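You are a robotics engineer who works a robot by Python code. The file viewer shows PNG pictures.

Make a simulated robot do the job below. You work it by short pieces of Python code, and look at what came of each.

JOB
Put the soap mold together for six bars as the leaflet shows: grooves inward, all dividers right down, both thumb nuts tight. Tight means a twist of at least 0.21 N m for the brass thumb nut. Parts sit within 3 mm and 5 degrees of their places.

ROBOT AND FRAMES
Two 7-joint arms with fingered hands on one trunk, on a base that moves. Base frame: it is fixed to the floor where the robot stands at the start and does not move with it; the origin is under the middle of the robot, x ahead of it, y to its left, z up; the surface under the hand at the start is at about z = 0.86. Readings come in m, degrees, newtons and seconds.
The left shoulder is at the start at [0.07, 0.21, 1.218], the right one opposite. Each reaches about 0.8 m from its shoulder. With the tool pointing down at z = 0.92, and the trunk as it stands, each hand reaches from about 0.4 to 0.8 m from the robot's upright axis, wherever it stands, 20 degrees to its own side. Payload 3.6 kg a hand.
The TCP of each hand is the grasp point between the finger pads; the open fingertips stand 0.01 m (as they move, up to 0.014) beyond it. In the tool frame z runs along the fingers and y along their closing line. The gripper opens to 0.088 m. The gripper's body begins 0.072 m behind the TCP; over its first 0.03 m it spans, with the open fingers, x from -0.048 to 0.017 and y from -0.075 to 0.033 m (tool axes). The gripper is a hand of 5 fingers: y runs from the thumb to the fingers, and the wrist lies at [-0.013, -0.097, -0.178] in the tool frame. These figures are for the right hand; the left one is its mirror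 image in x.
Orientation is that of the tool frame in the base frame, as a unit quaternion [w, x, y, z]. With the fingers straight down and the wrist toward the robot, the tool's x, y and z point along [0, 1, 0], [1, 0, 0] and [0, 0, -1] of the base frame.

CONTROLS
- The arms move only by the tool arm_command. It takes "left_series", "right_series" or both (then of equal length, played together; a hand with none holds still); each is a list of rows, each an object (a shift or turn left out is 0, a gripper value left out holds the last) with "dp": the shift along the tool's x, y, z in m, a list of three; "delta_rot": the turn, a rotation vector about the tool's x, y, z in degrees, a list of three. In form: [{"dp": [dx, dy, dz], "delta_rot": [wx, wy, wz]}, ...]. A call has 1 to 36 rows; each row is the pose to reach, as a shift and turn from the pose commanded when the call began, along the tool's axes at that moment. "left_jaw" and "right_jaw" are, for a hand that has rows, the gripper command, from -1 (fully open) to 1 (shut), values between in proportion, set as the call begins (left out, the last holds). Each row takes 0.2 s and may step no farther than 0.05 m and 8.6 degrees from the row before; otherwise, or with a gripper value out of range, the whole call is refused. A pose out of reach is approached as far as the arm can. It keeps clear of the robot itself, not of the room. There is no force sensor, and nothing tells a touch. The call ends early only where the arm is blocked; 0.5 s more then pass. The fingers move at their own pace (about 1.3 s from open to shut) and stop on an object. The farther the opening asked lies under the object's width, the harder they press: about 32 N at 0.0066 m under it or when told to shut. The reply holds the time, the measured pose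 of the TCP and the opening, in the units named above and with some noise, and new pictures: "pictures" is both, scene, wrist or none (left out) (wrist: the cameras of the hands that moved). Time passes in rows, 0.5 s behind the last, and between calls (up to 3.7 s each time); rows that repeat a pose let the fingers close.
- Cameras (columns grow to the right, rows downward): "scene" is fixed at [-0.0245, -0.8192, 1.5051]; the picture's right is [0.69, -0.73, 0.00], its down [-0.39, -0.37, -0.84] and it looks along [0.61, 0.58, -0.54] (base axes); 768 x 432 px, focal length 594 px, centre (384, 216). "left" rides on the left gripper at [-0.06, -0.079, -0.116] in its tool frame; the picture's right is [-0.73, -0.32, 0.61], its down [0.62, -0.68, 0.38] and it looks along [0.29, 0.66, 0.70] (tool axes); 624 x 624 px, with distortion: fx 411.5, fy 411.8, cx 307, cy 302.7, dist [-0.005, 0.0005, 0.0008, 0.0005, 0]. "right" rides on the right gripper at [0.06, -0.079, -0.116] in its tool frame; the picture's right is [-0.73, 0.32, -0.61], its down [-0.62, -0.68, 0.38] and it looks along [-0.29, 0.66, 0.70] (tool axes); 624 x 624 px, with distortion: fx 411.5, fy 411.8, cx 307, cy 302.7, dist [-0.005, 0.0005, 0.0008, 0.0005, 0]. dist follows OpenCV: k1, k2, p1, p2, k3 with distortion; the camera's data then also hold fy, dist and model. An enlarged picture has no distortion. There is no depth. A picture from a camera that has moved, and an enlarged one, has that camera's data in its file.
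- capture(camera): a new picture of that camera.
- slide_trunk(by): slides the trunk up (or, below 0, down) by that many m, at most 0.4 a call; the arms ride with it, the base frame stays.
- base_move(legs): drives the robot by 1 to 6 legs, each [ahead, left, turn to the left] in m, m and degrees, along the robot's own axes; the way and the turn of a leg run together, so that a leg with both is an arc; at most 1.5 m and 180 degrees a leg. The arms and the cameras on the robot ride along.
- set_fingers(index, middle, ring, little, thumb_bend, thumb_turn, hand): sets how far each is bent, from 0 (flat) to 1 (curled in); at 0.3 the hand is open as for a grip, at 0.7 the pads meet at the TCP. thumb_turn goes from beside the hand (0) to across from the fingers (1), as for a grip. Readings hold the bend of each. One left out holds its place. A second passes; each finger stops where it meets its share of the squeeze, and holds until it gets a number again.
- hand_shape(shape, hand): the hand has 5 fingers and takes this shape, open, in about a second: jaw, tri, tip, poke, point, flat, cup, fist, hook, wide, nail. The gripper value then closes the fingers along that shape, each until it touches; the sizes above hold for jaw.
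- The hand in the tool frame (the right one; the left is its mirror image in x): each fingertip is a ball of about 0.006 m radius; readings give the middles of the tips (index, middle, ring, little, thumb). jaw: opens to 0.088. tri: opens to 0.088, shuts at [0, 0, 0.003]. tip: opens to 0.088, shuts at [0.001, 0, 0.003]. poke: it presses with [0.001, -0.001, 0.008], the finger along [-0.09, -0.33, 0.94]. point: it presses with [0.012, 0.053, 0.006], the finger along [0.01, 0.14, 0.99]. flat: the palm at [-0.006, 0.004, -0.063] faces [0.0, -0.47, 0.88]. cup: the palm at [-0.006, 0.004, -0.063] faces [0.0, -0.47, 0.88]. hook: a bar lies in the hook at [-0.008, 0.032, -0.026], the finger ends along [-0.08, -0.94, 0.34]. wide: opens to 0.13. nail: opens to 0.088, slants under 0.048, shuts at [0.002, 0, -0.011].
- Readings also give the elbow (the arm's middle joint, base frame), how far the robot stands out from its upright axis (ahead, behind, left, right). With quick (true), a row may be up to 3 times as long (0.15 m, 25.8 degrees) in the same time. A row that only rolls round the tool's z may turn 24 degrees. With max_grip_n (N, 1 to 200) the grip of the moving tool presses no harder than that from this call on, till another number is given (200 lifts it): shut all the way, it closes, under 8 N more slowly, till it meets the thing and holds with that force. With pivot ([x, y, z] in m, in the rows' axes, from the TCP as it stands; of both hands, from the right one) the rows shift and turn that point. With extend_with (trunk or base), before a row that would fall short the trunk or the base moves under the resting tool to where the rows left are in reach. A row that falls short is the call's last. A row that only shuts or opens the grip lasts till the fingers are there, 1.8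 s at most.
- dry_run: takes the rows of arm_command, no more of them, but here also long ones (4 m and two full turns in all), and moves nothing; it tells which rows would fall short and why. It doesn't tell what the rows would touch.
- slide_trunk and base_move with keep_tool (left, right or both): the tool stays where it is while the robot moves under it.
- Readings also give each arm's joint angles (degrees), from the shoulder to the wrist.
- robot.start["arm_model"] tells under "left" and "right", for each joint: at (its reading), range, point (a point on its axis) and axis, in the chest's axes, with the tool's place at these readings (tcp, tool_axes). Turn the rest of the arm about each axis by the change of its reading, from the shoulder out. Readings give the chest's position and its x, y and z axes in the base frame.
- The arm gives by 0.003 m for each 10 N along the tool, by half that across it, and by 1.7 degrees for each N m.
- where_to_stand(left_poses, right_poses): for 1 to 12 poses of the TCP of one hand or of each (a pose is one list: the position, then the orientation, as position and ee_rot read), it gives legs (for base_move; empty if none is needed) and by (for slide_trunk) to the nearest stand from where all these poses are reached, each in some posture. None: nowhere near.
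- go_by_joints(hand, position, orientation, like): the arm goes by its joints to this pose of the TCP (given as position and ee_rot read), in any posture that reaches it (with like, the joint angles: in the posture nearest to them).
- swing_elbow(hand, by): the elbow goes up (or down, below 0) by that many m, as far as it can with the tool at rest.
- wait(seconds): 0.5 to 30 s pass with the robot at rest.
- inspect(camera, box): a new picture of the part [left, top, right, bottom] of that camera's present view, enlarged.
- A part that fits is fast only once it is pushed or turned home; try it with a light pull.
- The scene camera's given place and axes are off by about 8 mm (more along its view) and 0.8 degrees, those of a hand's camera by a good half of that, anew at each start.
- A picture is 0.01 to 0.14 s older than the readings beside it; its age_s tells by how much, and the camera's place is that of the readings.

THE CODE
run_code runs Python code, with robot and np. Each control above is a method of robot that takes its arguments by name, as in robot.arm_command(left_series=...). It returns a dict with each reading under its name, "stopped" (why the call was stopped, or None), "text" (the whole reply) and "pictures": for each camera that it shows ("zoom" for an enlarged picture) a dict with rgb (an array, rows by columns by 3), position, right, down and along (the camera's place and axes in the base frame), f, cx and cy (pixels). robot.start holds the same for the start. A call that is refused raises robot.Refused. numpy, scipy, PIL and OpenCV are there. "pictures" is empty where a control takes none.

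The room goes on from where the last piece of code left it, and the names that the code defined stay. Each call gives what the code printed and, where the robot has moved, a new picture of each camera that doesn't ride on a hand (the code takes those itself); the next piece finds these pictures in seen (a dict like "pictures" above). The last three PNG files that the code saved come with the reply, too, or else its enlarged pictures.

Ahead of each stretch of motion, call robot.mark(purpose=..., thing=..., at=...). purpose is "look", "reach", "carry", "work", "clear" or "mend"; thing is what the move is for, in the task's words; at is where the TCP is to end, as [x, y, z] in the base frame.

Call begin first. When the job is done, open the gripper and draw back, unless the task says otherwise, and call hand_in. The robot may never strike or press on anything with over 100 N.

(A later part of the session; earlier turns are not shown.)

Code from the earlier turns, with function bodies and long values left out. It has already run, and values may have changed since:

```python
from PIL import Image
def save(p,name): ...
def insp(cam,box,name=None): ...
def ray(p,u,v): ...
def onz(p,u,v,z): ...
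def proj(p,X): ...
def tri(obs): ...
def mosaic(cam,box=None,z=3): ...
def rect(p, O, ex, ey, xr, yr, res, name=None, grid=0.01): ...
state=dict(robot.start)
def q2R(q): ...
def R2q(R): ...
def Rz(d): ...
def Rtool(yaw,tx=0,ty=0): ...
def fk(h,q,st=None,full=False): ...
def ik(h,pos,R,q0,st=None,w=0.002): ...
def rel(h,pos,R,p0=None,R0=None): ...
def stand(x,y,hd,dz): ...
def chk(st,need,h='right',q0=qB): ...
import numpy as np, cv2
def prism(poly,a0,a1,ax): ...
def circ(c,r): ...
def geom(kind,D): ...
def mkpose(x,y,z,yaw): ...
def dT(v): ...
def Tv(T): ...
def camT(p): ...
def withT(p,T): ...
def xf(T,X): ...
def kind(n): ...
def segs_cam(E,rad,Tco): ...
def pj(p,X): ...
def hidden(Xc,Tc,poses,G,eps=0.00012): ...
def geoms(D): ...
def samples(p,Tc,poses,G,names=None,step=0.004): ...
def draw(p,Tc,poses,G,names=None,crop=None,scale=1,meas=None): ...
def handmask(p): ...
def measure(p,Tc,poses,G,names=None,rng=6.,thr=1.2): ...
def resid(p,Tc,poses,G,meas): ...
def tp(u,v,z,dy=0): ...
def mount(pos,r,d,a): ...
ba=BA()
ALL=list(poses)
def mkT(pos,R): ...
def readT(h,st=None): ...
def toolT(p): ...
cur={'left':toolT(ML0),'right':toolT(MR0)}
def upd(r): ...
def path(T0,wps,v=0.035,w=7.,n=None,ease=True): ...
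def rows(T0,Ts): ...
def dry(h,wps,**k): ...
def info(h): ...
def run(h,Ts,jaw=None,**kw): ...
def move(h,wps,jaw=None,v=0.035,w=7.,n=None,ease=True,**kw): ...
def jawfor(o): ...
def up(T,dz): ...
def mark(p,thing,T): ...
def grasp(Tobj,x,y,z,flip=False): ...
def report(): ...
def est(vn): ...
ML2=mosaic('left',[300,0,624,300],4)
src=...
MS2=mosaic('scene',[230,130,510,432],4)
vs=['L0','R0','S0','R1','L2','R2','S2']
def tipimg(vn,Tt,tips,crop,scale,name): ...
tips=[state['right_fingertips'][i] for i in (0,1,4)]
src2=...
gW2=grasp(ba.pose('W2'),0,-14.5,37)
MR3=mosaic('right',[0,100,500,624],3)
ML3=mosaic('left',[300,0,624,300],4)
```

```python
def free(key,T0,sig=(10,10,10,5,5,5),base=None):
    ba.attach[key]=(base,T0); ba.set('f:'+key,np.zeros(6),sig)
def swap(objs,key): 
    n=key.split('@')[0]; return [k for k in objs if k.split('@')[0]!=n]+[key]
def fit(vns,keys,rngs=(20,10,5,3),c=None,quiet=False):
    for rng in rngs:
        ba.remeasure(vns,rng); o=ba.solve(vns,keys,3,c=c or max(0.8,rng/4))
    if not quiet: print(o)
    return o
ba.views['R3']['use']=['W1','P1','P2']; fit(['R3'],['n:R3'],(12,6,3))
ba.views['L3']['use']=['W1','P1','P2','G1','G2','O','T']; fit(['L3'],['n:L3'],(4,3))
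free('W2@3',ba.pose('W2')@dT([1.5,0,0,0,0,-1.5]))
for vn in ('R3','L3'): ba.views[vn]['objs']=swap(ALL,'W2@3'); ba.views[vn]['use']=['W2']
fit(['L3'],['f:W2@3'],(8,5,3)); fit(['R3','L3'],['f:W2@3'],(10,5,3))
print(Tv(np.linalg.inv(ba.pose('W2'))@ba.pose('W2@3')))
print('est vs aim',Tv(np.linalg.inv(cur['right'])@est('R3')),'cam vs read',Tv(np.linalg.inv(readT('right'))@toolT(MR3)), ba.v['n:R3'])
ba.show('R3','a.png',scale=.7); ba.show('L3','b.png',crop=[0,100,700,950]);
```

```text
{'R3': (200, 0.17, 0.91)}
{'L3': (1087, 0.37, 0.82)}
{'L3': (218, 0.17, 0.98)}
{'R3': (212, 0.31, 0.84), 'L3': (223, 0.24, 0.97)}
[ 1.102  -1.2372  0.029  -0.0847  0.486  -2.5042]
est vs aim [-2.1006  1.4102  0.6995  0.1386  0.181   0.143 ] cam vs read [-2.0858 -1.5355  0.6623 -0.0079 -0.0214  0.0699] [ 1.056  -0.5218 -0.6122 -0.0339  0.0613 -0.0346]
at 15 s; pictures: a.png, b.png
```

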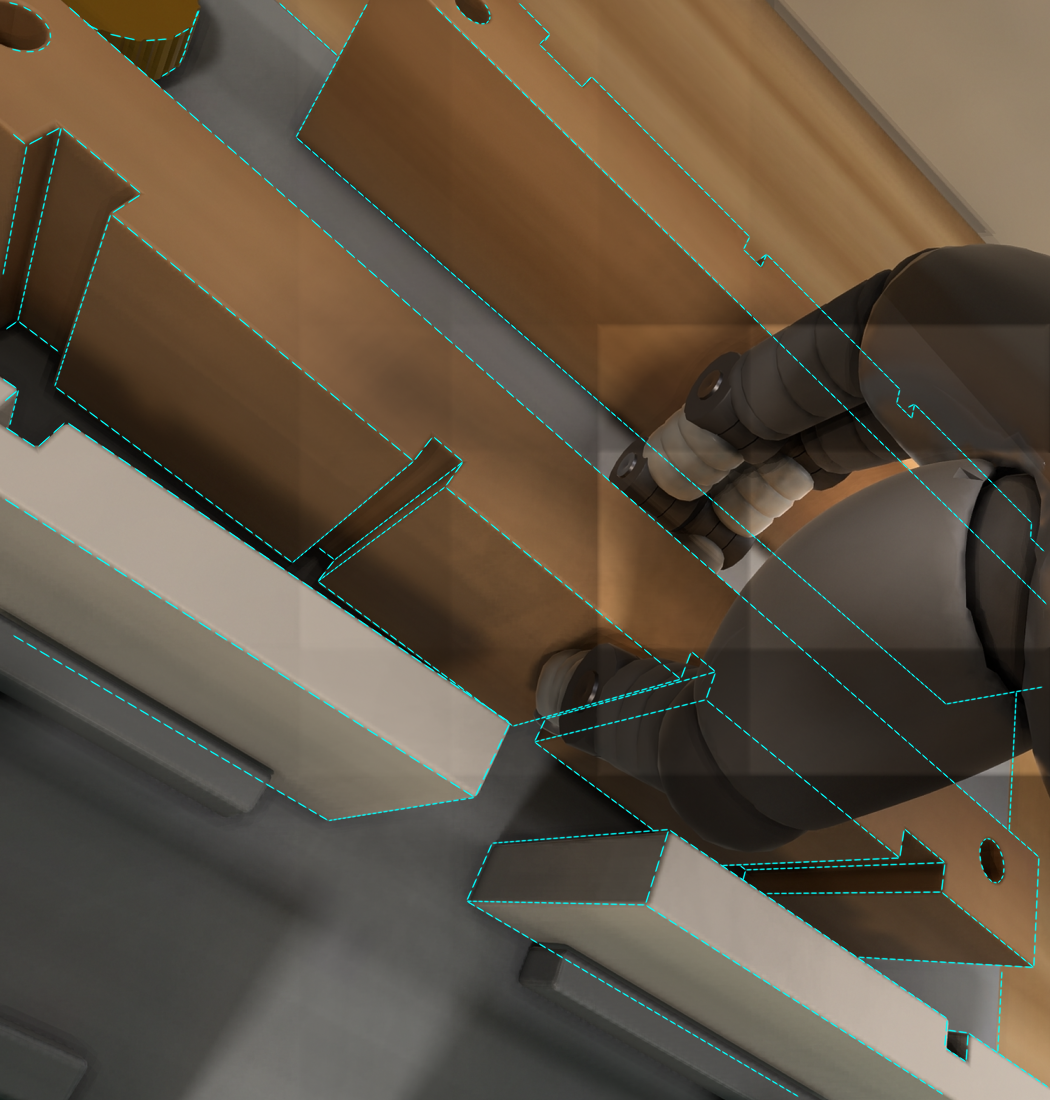

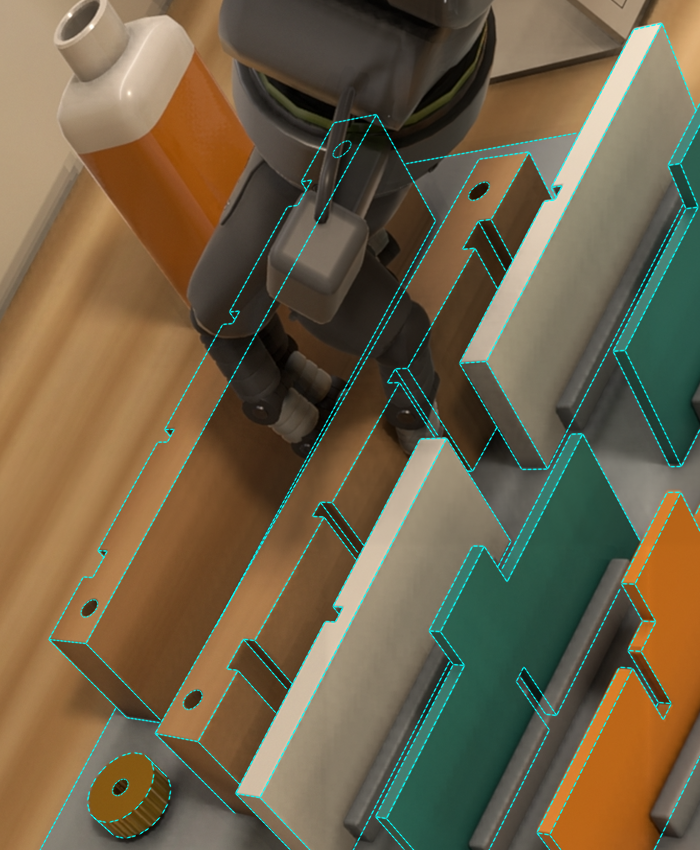

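```python
held=np.linalg.inv(est('R3'))@ba.pose('W2@3')
def place(n,Tb=None):
    Tb=ba.pose('B') if Tb is None else Tb; D=ba.D(); w=(D['px']-D['hx'])*1e-3
    return Tb@{'W2':mkpose(w,0,0,0),'W1':mkpose(-w,0,0,180),'P1':mkpose(0,D['gw']*1e-3,0,-90),'P2':mkpose(0,-D['gw']*1e-3,0,90),'O':mkpose(0,0,0,0),'G1':mkpose(0,D['gn']*1e-3,0,90),'G2':mkpose(0,-D['gn']*1e-3,0,90)}[n]
cur['right']=est('R3')
goal=place('W2')@np.linalg.inv(held); hov=up(goal,0.0645+0.010)
mark('carry','side wall',goal)
a0=cur['right']; 
w1=up(a0,0.06); w2=up(a0,0.105); w2[:3,3]+=(hov[:3,3]-w2[:3,3])*0.15; w3=up(hov,0.02); w3[:3,3]+=(w2[:3,3]-w3[:3,3])*0.08
Ts=path(a0,[w1,w2,w3],v=0.035)+path(w3,[hov],n=3)
print(len(Ts)); print(robot.dry_run(right_series=rows(a0,Ts))['text'].split('\n')[0])
run('right',Ts)
MR4=mosaic('right',None,3); MS4=mosaic('scene',[280,200,510,432],4)
free('W2@4',toolT(MR4)@held)
ONB=['B']
ba.add('R4',MR4,['B','W2@4'],use=['B']); ba.add('S4',MS4,['B','W2@4'])
ba.show('R4','a.png',scale=.6); ba.show('S4','b.png');
```

```text
18
every row is in reach
right pos [ 0.4964 -0.4385  1.007 ] vs aim [ 2.8  2.  -4.1  0.2 -0.2  0.2] open 0.0114 q [102.5, 85.9, -109.5, 109.5, 61.4, -55.3, 48.4] trunk 0.002 t 20.2
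at 20 s; pictures: scene, a.png, b.png
```

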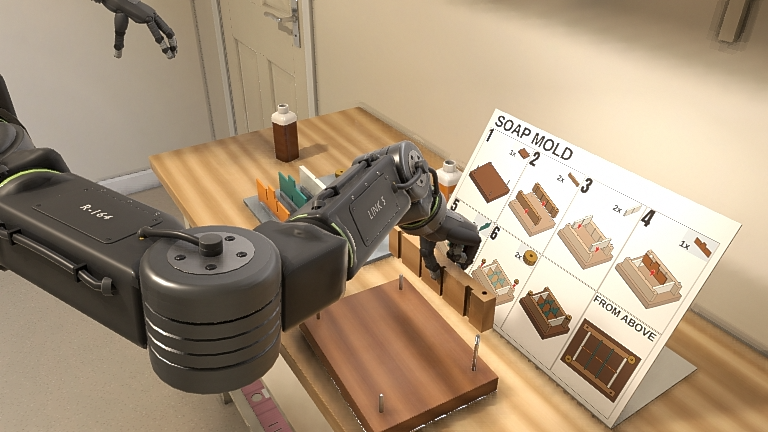

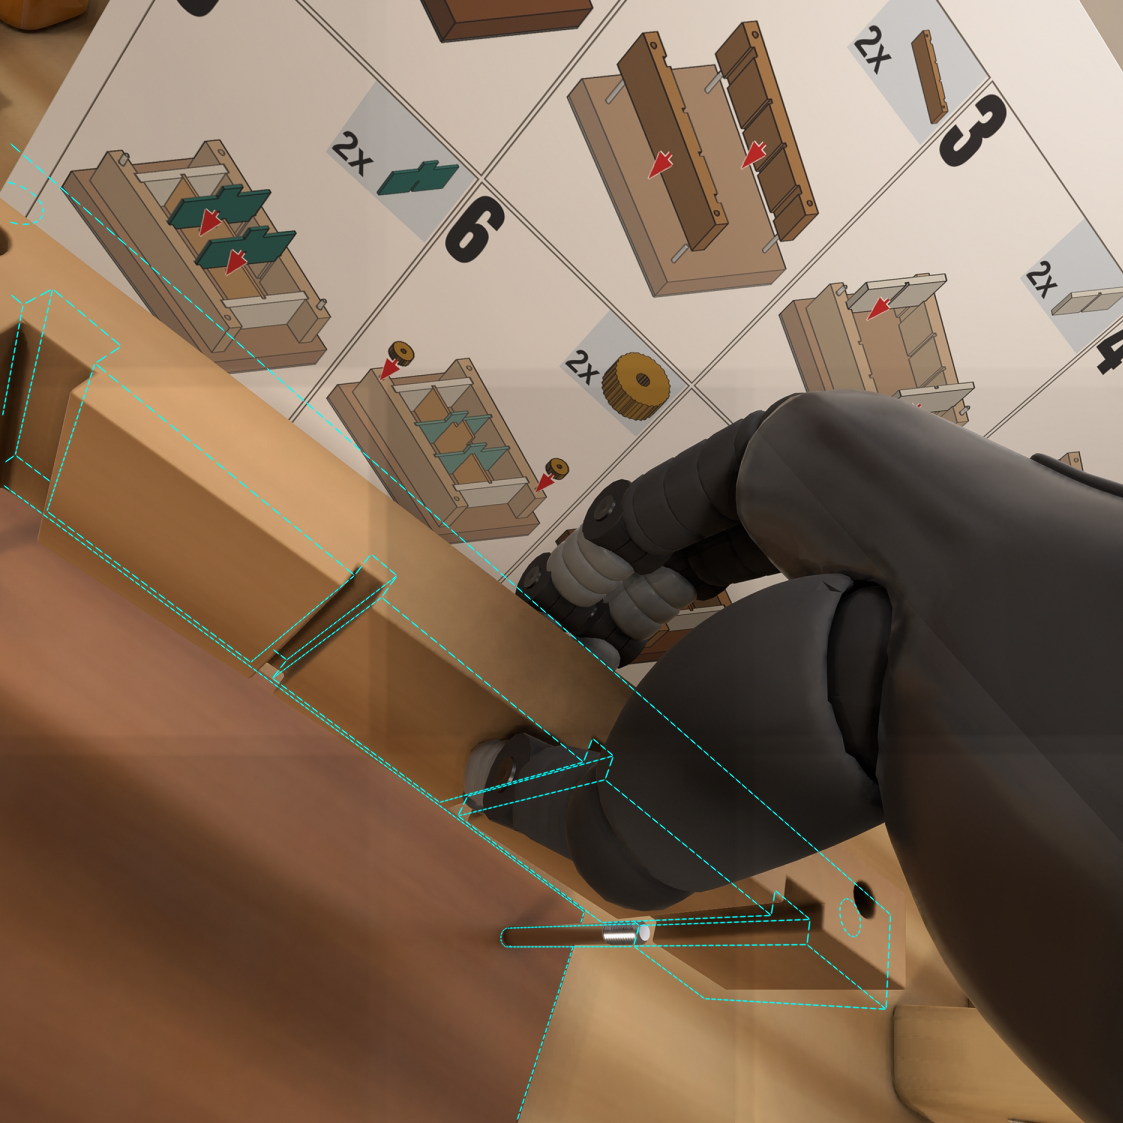

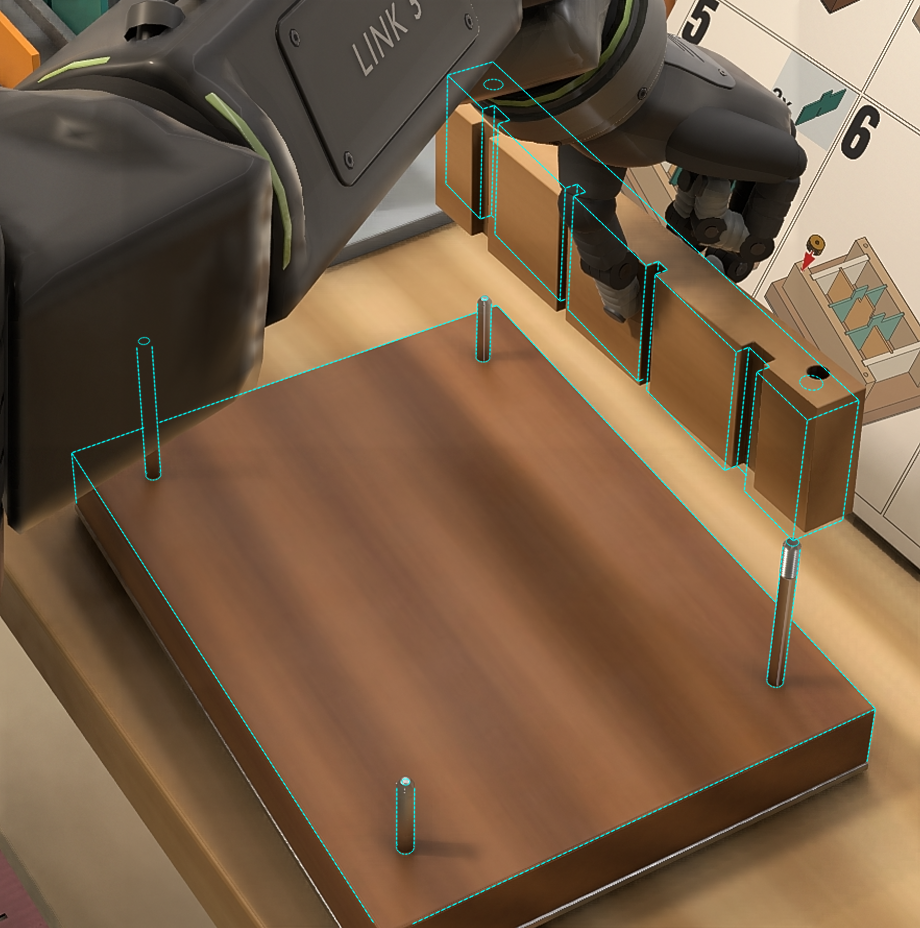

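```python
MS4['polys']=[[(0,0),(670,0),(805,160),(790,280),(700,280),(640,170),(650,330),(590,320),(560,150),(440,110),(420,190),(270,330),(265,400),(0,540)]]
ba.views['R4']['use']=['W2']; ba.views['S4']['use']=['W2']
ba.views['R4']['pts']=[('W2','(hx,-hy,H)',(864/.6,899/.6)),('W2','(-Tw,-Lw,H)',(905/.6,989/.6)),('W2','(-Tw,gw-ww,H)',(72/.6,392/.6)),('W2','(-Tw,gw-ww,0)',(38/.6,540/.6)),('W2','(-Tw,-Lw,0)',(725/.6,989/.6))]
ba.views['S4']['pts']=[('W2','(hx,-hy,H)',(818,372)),('W2','(-Tw,Lw,0)',(437,205))]
ba.solve(['R4','S4'],['f:W2@4'],5,c=20)
ba.views['R4']['pts']=[];ba.views['S4']['pts']=[]
ba.views['R4']['use']=None; ba.views['S4']['use']=None
fit(['R4','S4'],['f:W2@4','n:R4'],(12,8,5,3))
def err(key,n=None,Tb=None):
    n=n or key.split('@')[0]; return Tv(np.linalg.inv(place(n,Tb))@ba.pose(key))
print(err('W2@4'),ba.sd['f:W2@4'],ba.v['n:R4'])
print('held change',Tv(np.linalg.inv(held)@np.linalg.inv(est('R4'))@ba.pose('W2@4')))
print('est vs aim',Tv(np.linalg.inv(cur['right'])@est('R4')))
ba.show('R4','a.png',scale=.6,dots=True); ba.show('S4','b.png',crop=[400,50,920,750],scale=1.5);
```

```text
{'R4': (341, 0.26, 0.92), 'S4': (586, 0.22, 0.97)}
[ 0.4749  0.1958 77.5737 -2.7664  0.6976  1.9363] [0.0525 0.0533 0.0948 0.039  0.0415 0.0262] [-0.2726 -0.4734  0.7991 -0.019   0.0558  0.0472]
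held change [-1.1848 -1.6828 -0.6337 -2.5547  0.6448  2.2667]
est vs aim [ 1.9549  1.7118 -3.7381  0.0486 -0.2146  0.3291]
at 20 s; pictures: a.png, b.png
```

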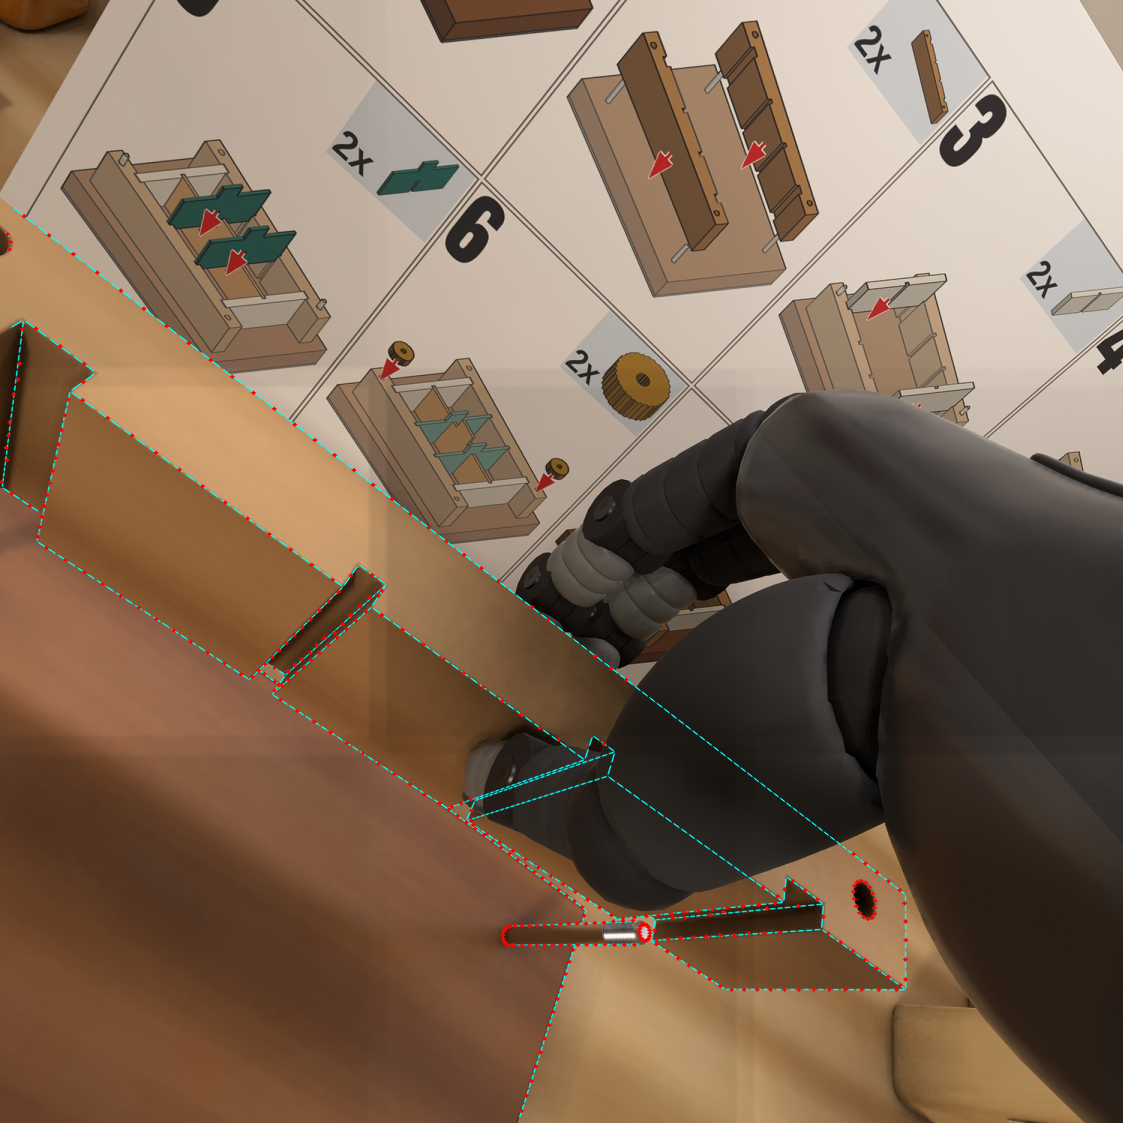

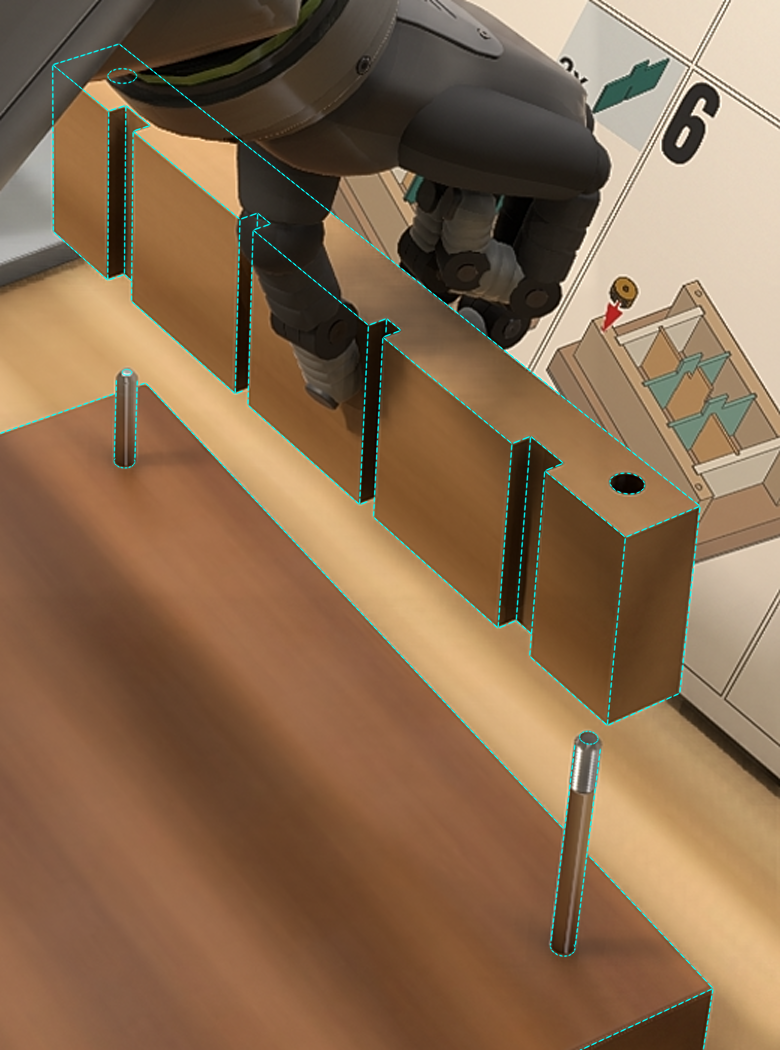

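```python
cnt=[4]; FIX=['B']; last={}
def look(h,n,box=None,scene=True,rngs=(16,8,5,3),other=None,obox=None,init=None,sbox=[280,200,510,432],show=True,z=3,sig=(10,10,10,5,5,5),extra=()):
    global held
    cnt[0]+=1; i=cnt[0]; H=h[0].upper(); vn=H+str(i); key='%s@%d'%(n,i)
    M=mosaic(h,box,z); fx=[k for k in FIX if k.split('@')[0]!=n]
    ba.add(vn,M,fx+[key],use=[k.split('@')[0] for k in fx]); vns=[vn]
    free(key,toolT(M)@held if init is None else init,sig)
    fit([vn],['n:'+vn],(14,7,4),quiet=True)
    if init is None: free(key,est(vn)@held,sig)
    ba.views[vn]['use']=None; keys=['f:'+key,'n:'+vn]
    fit([vn],['f:'+key],rngs[:2],quiet=True)
    if scene: ba.add('S%d'%i,mosaic('scene',sbox,4),fx+[key]); vns.append('S%d'%i)
    if other:
        on=other[0].upper()+str(i); ba.add(on,mosaic(other,obox,4),fx+[key],use=[k.split('@')[0] for k in fx]); fit([on],['n:'+on],(16,8,4),quiet=True); ba.views[on]['use']=None; vns.append(on); keys.append('n:'+on)
    fit(vns,keys+list(extra),rngs[1:])
    last.update(h=h,n=n,vn=vn,key=key,vns=vns,keys=keys); summary()
    if show:
        for v,f in zip(vns,('a.png','b.png','c.png')): ba.show(v,f,scale=min(1,1000/max(ba.views[v]['p']['rgb'].shape)))
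def summary():
    global held
    h,vn,key=last['h'],last['vn'],last['key']
    h2=np.linalg.inv(est(vn))@ba.pose(key)
    print('held change',np.round(Tv(np.linalg.inv(held)@h2),2),' est vs aim',np.round(Tv(np.linalg.inv(cur[h])@est(vn)),2),'n',np.round(ba.v['n:'+vn],2))
    print('ERR',np.round(err(key),2),'sd',np.round(ba.sd['f:'+key],2))
    n=last['n']; L={'W':98,'P':64,'G':64,'O':78,'N':0}[n[0]]*1e-3
    Te=np.linalg.inv(place(n))@ba.pose(key)
    print('bottom ends',[np.round((xf(Te,np.array([0,s*L,0]))-[0,s*L,0])*1e3,2) for s in (1,-1)])
    held=h2; cur[h]=est(vn)
def to(n,dz,off=(0,0,0,0,0,0)): return up(place(n)@dT(off),dz)@np.linalg.inv(held)
held=np.linalg.inv(est('R4'))@ba.pose('W2@4'); cur['right']=est('R4')
T=to('W2',0.068); run('right',path(cur['right'],[T],n=4)+[T])
look('right','W2',box=[0,80,540,624])
```

```text
right pos [ 0.4944 -0.4399  0.9976] vs aim [ 1.   0.1 -1.2 -0.  -0.  -0.4] open 0.0114 q [101.2, 87.5, -110.0, 109.9, 60.4, -51.9, 51.0] trunk 0.002 t 21.4
{'R5': (308, 0.23, 0.92), 'S5': (590, 0.23, 0.94)}
held change [-0.02 -0.42 -0.11 -0.32  0.01 -0.11]  est vs aim [-1.13 -1.09 -1.59 -0.21 -0.05 -0.35] n [ 1.03  0.49 -0.17 -0.16  0.    0.04]
ERR [-1.09 -1.67 69.38 -0.38 -0.21  0.22] sd [0.06 0.06 0.11 0.04 0.05 0.03]
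bottom ends [array([-1.47, -1.67, 68.72]), array([-0.71, -1.67, 70.03])]
at 21 s; pictures: scene, a.png, b.png
```

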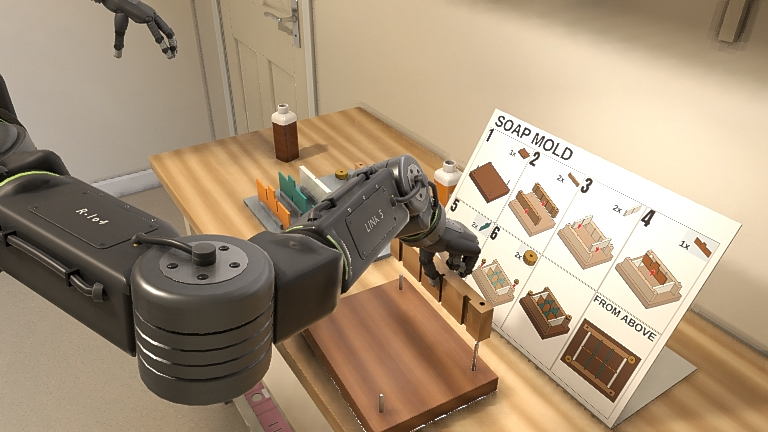

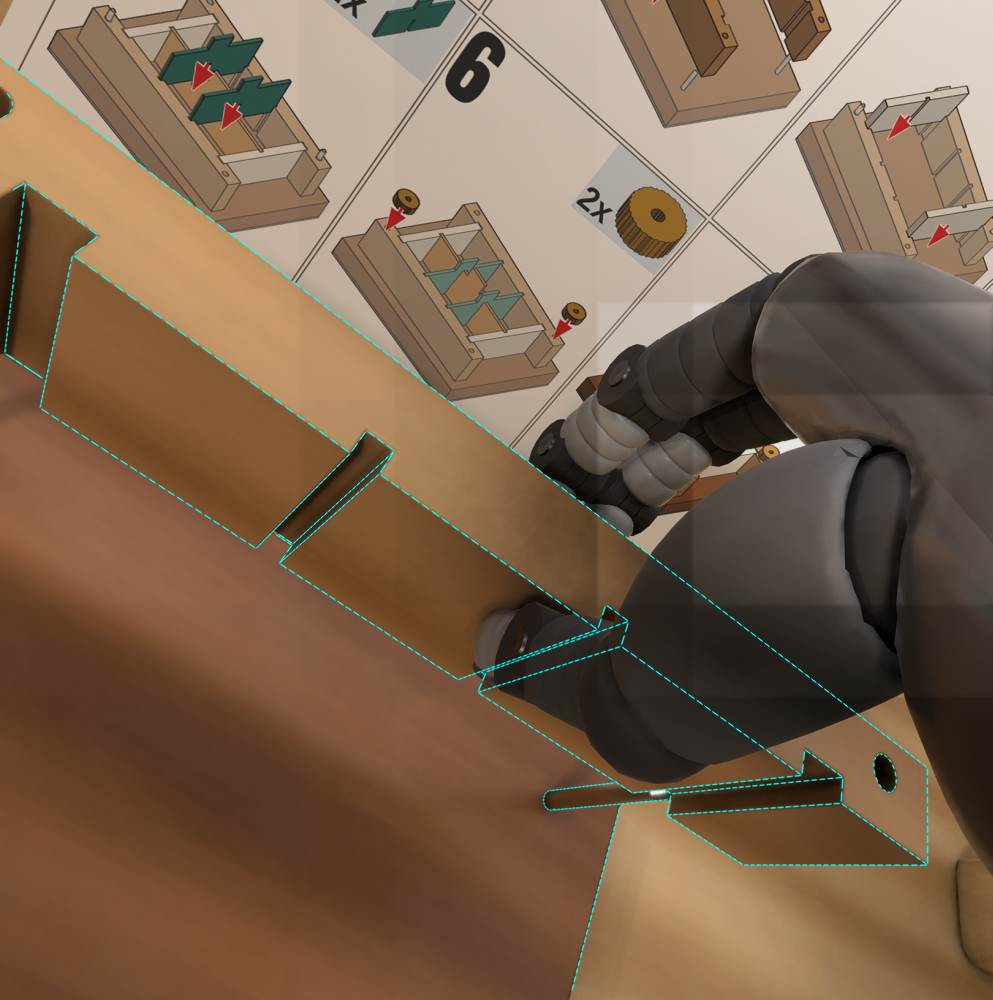

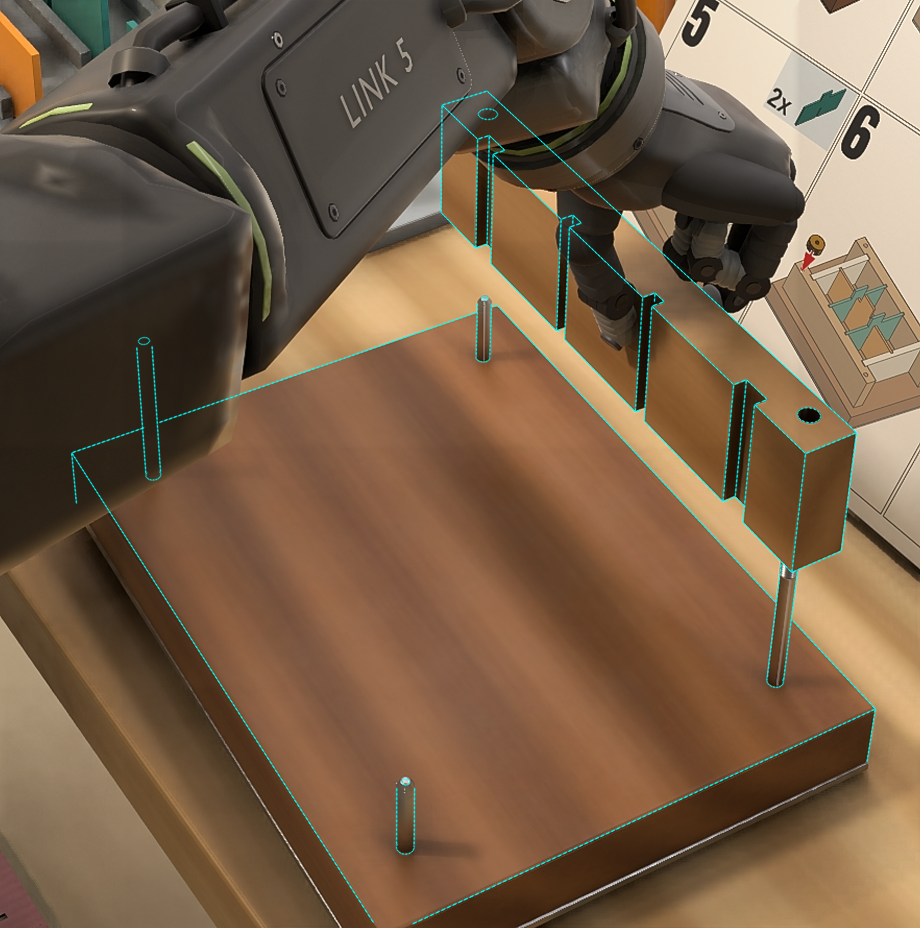

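```python
T=to('W2',0.0655,(0,0.3,0,0.3,0,0)); run('right',[up(T,0.002),T])
look('right','W2',box=[0,80,540,624],show=False)
ba.show(last['vns'][1],'a.png',crop=[400,50,920,750],scale=1.3);
```

```text
right pos [ 0.4936 -0.4407  0.9923] vs aim [-0.5 -0.5  1.5  0.2  0.1  0.1] open 0.0114 q [100.5, 87.4, -110.3, 109.5, 60.2, -51.1, 51.9] trunk 0.002 t 22.3
{'R6': (301, 0.23, 0.91), 'S6': (584, 0.22, 0.96)}
held change [-0.01 -0.31 -0.1  -0.43 -0.01  0.  ]  est vs aim [-1.12 -1.31  0.97  0.03  0.04  0.29] n [ 0.76  1.07 -0.56 -0.21 -0.    0.01]
ERR [-1.25 -1.04 64.35 -0.09  0.04 -0.28] sd [0.06 0.06 0.12 0.04 0.06 0.03]
bottom ends [array([-0.76, -1.04, 64.2 ]), array([-1.74, -1.04, 64.5 ])]
at 22 s; pictures: scene, a.png
```

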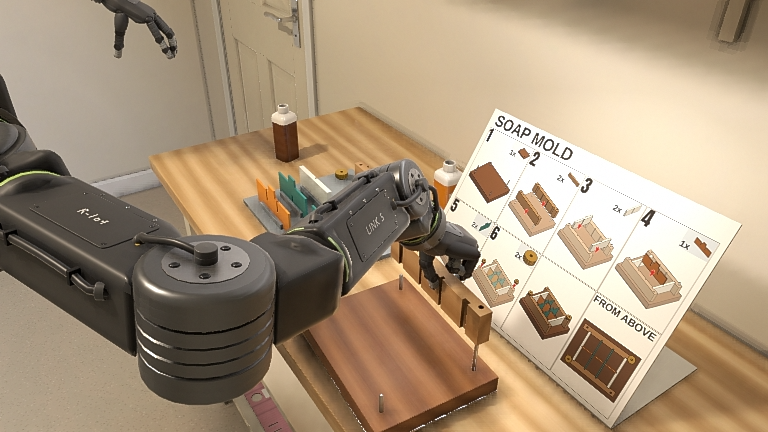

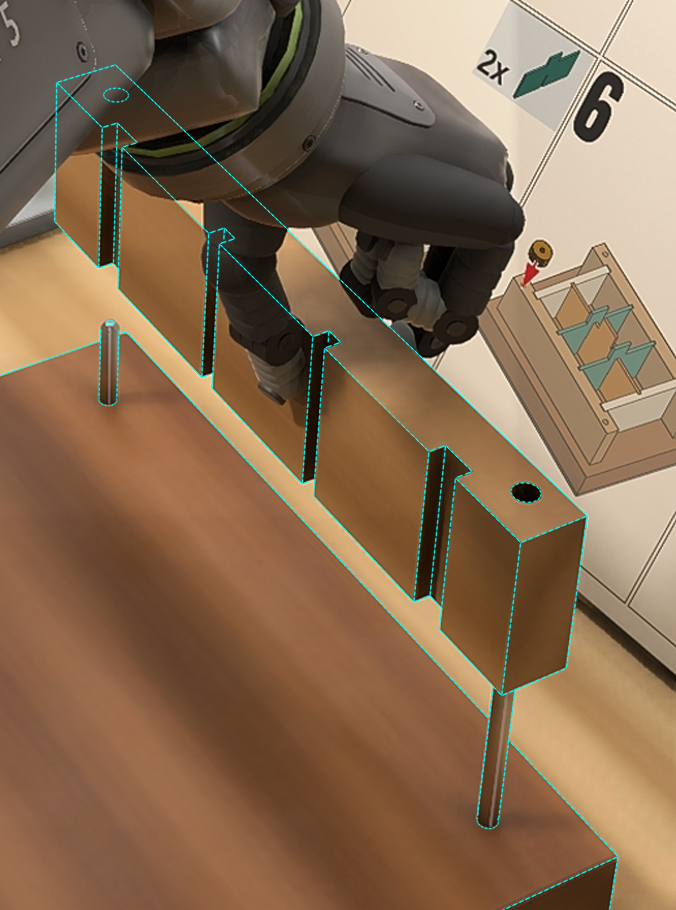

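```python
T=to('W2',0.0652,(0,0.3,0,0.3,0,0)); run('right',[T,T,up(T,-0.003),up(T,-0.006)])
look('right','W2',box=[0,80,540,624],show=False)
ba.show(last['vns'][1],'a.png',crop=[400,50,920,750],scale=1.3);
```

```text
right pos [ 0.4962 -0.4393  0.9851] vs aim [ 1.5  1.6  2.5  0.4  0.1 -0.2] open 0.0114 q [99.6, 86.7, -110.6, 108.5, 60.8, -49.5, 51.6] trunk 0.002 t 23.6
{'R7': (295, 0.21, 0.92), 'S7': (576, 0.23, 0.94)}
held change [-0.04 -0.45 -0.19 -0.61  0.07 -0.07]  est vs aim [ 0.77  0.9   1.05  0.28  0.2  -0.14] n [-0.44  1.45 -0.09 -0.12  0.04  0.11]
ERR [ 0.66  0.81 58.09 -0.11  0.35  0.1 ] sd [0.06 0.06 0.12 0.05 0.06 0.03]
bottom ends [array([ 0.49,  0.81, 57.9 ]), array([ 0.83,  0.81, 58.28])]
at 24 s; pictures: scene, a.png
```

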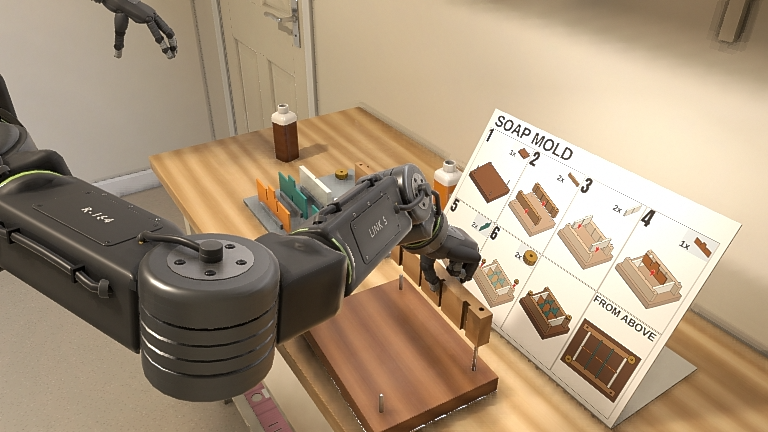

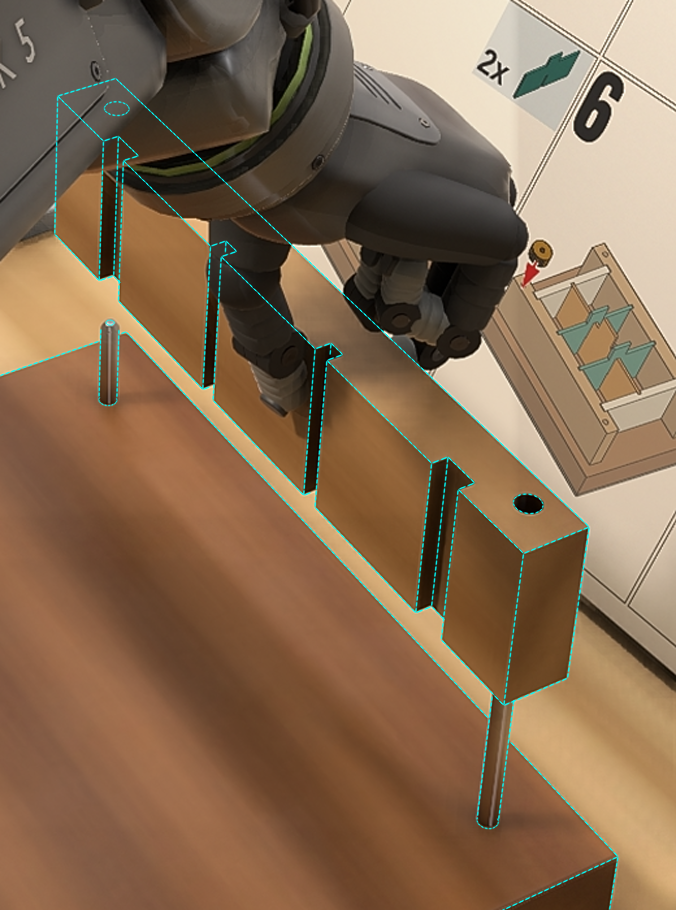

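```python
T=to('W2',0.024,(0.3,0.6,0,0.4,0,0)); run('right',path(cur['right'],[T],n=6))
look('right','W2',box=[0,80,540,624],show=False)
ba.show(last['vns'][1],'a.png',crop=[400,50,920,750],scale=1.3);
```

```text
right pos [ 0.4957 -0.4395  0.9526] vs aim [ 1.   0.9 -0.2 -0.1 -0.4 -0.3] open 0.0114 q [95.4, 85.6, -112.4, 107.4, 55.5, -44.1, 56.4] trunk 0.002 t 25.2
{'R8': (275, 0.27, 0.89), 'S8': (468, 0.22, 0.94)}
held change [-0.12 -1.46 -0.48 -2.08  0.08  0.22]  est vs aim [ 0.8  -0.04 -2.01 -0.25 -0.41 -0.13] n [ 0.68  0.31 -0.17 -0.02  0.02  0.1 ]
ERR [ 0.25 -0.48 25.48 -2.09 -0.18  0.32] sd [0.06 0.06 0.12 0.05 0.07 0.03]
bottom ends [array([-0.3 , -0.55, 21.91]), array([ 0.79, -0.41, 29.04])]
at 25 s; pictures: scene, a.png
```

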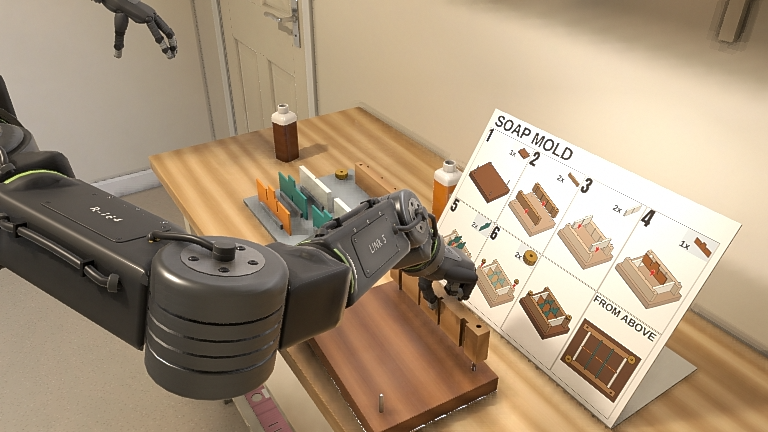

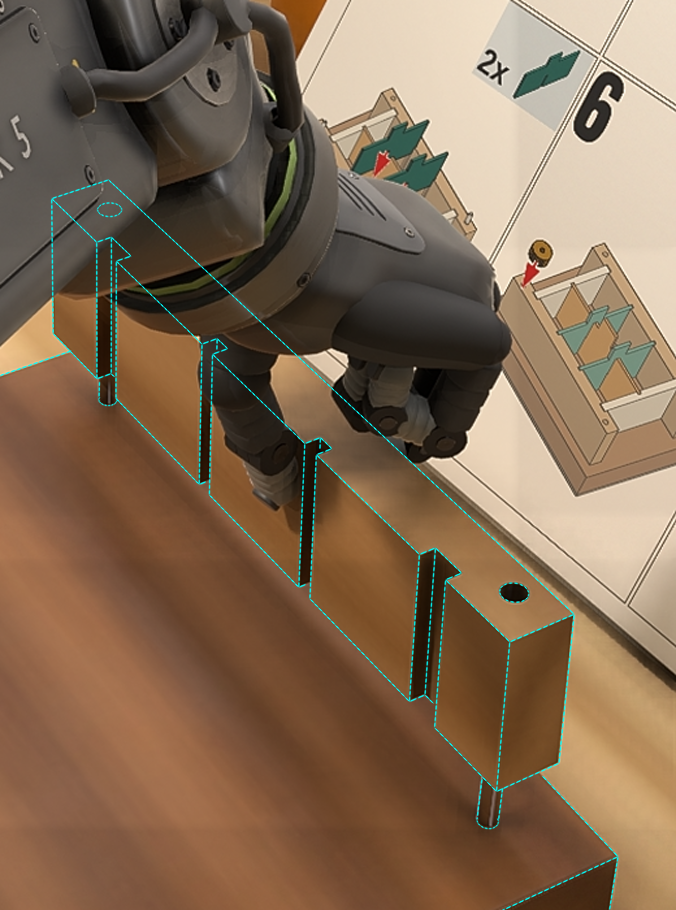

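```python
mark('work','side wall',to('W2',0))
T1=to('W2',0.019,(0,0.2,0,0.5,0,0)); T=to('W2',-0.002,(0,0.2,0,0.8,0,0)); run('right',path(cur['right'],[T1,T],n=6))
look('right','W2',box=[0,80,540,624],show=False)
ba.show(last['vns'][1],'a.png',crop=[400,150,920,800],scale=1.3);
```

```text
right pos [ 0.4945 -0.4391  0.9279] vs aim [ 1.7 -0.1 -1.6  0.1  0.2  0.2] open 0.0114 q [91.7, 84.9, -113.7, 104.9, 54.4, -37.5, 59.4] trunk 0.002 t 26.9
{'R9': (270, 0.34, 0.87), 'S9': (440, 0.22, 0.94)}
held change [ 0.02 -0.46  0.06 -1.   -0.05  0.16]  est vs aim [ 0.98 -0.56 -2.43  0.02  0.27  0.25] n [ 1.06 -1.52 -0.7  -0.09  0.03  0.1 ]
ERR [-0.56  0.59  0.64  0.07  0.   -0.08] sd [0.07 0.06 0.12 0.06 0.08 0.04]
bottom ends [array([-0.43,  0.59,  0.77]), array([-0.7 ,  0.59,  0.51])]
at 27 s; pictures: scene, a.png
```

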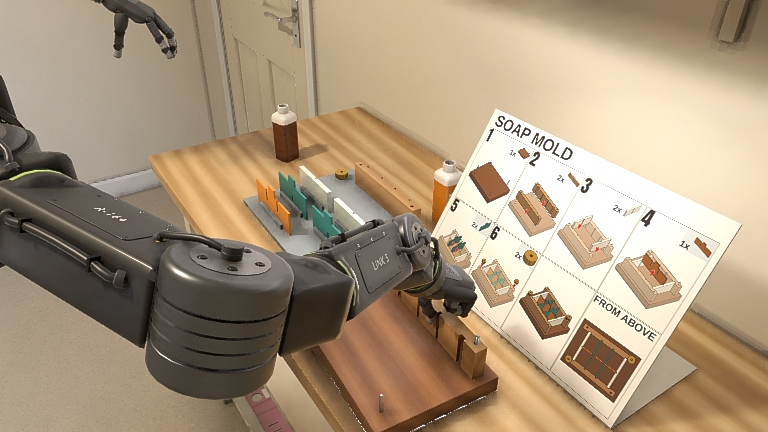

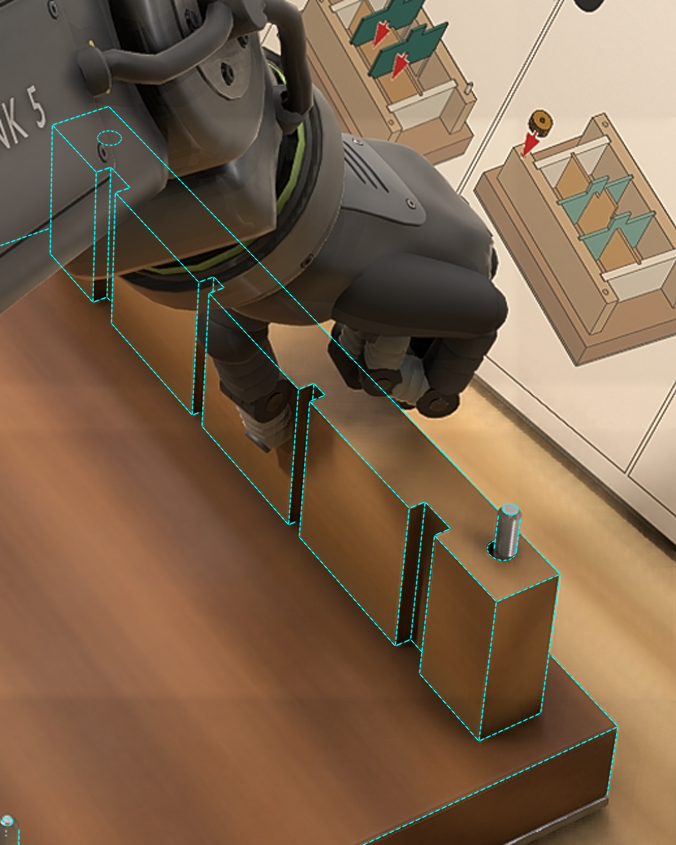

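```python
T=to('W2',-0.001,(0.7,0,0,0,0,0)); run('right',[T,T])
gW1=grasp(ba.pose('W1'),0,0,37,flip=True); pre=up(gW1,0.045)
mark('clear','side wall',up(T,0.06))
run('right',[up(T,0.002)],jaw=jawfor(0.042))
mark('reach','second side wall',gW1)
a0=cur['right']; w1=up(a0,0.055); w2=mkT([0.56,-0.27,1.01],Rtool(-15)); w3=up(pre,0.03)@dT([-10,-10,0,0,0,0])
Ts=path(a0,[w1,w2,w3,pre],v=0.038); print(len(Ts)); print(robot.dry_run(right_series=rows(a0,Ts))['text'].split('\n')[0])
```

```text
right pos [ 0.4946 -0.4392  0.9277] vs aim [ 1.4 -0.6 -0.5 -0.  -0.3  0.1] open 0.0114 q [91.6, 84.7, -113.7, 104.5, 54.7, -37.2, 59.1] trunk 0.002 t 27.4
right pos [ 0.4956 -0.4395  0.9259] vs aim [0.9 0.3 3.3 0.5 0.1 0. ] open 0.0207 q [91.5, 84.5, -113.7, 104.4, 54.8, -37.3, 59.2] trunk 0.002 t 28.1
16
every row is in reach
at 28 s; pictures: scene
```

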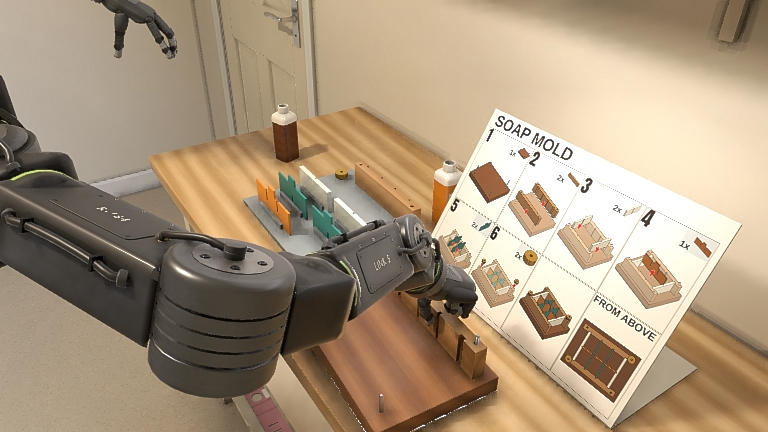

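```python
run('right',[up(a0,0.001)]+Ts+[pre])
MR=mosaic('right',None,3); MS=mosaic('scene',[230,130,510,432],4)
TR=['W1','P1','P2','G1','G2','O','N1','N2','T']
free('W2@set',place('W2'),sig=(1,1,1,.05,.05,.5))
ba.add('R10',MR,TR); ba.add('S10',MS,TR+['B','W2@set'])
fit(['R10'],['n:R10'],(16,8,4,3)); fit(['S10'],['f:W2@set'],(5,3)); print(err('W2@set'))
print('est vs aim',Tv(np.linalg.inv(cur['right'])@est('R10')),ba.v['n:R10'])
ba.show('R10','a.png',scale=.5); ba.show('S10','b.png');
```

```text
right pos [ 0.7247 -0.1126  0.949 ] vs aim [-1.4  1.3  2.9  0.3  0.  -0. ] open 0.0408 q [86.3, 10.9, -103.8, 46.3, 64.0, -56.0, 63.8] trunk 0.0 t 33.1
{'R10': (188, 0.16, 0.91)}
{'S10': (1864, 0.15, 0.95)}
[-0.2418  1.0263 -0.1406  0.0008  0.015  -0.0638]
est vs aim [-0.7015 -0.0158  3.0644 -0.0146  0.0893 -0.0049] [ 0.559  -1.2637  1.1392 -0.0922 -0.0721 -0.0214]
at 33 s; pictures: scene, a.png, b.png
```

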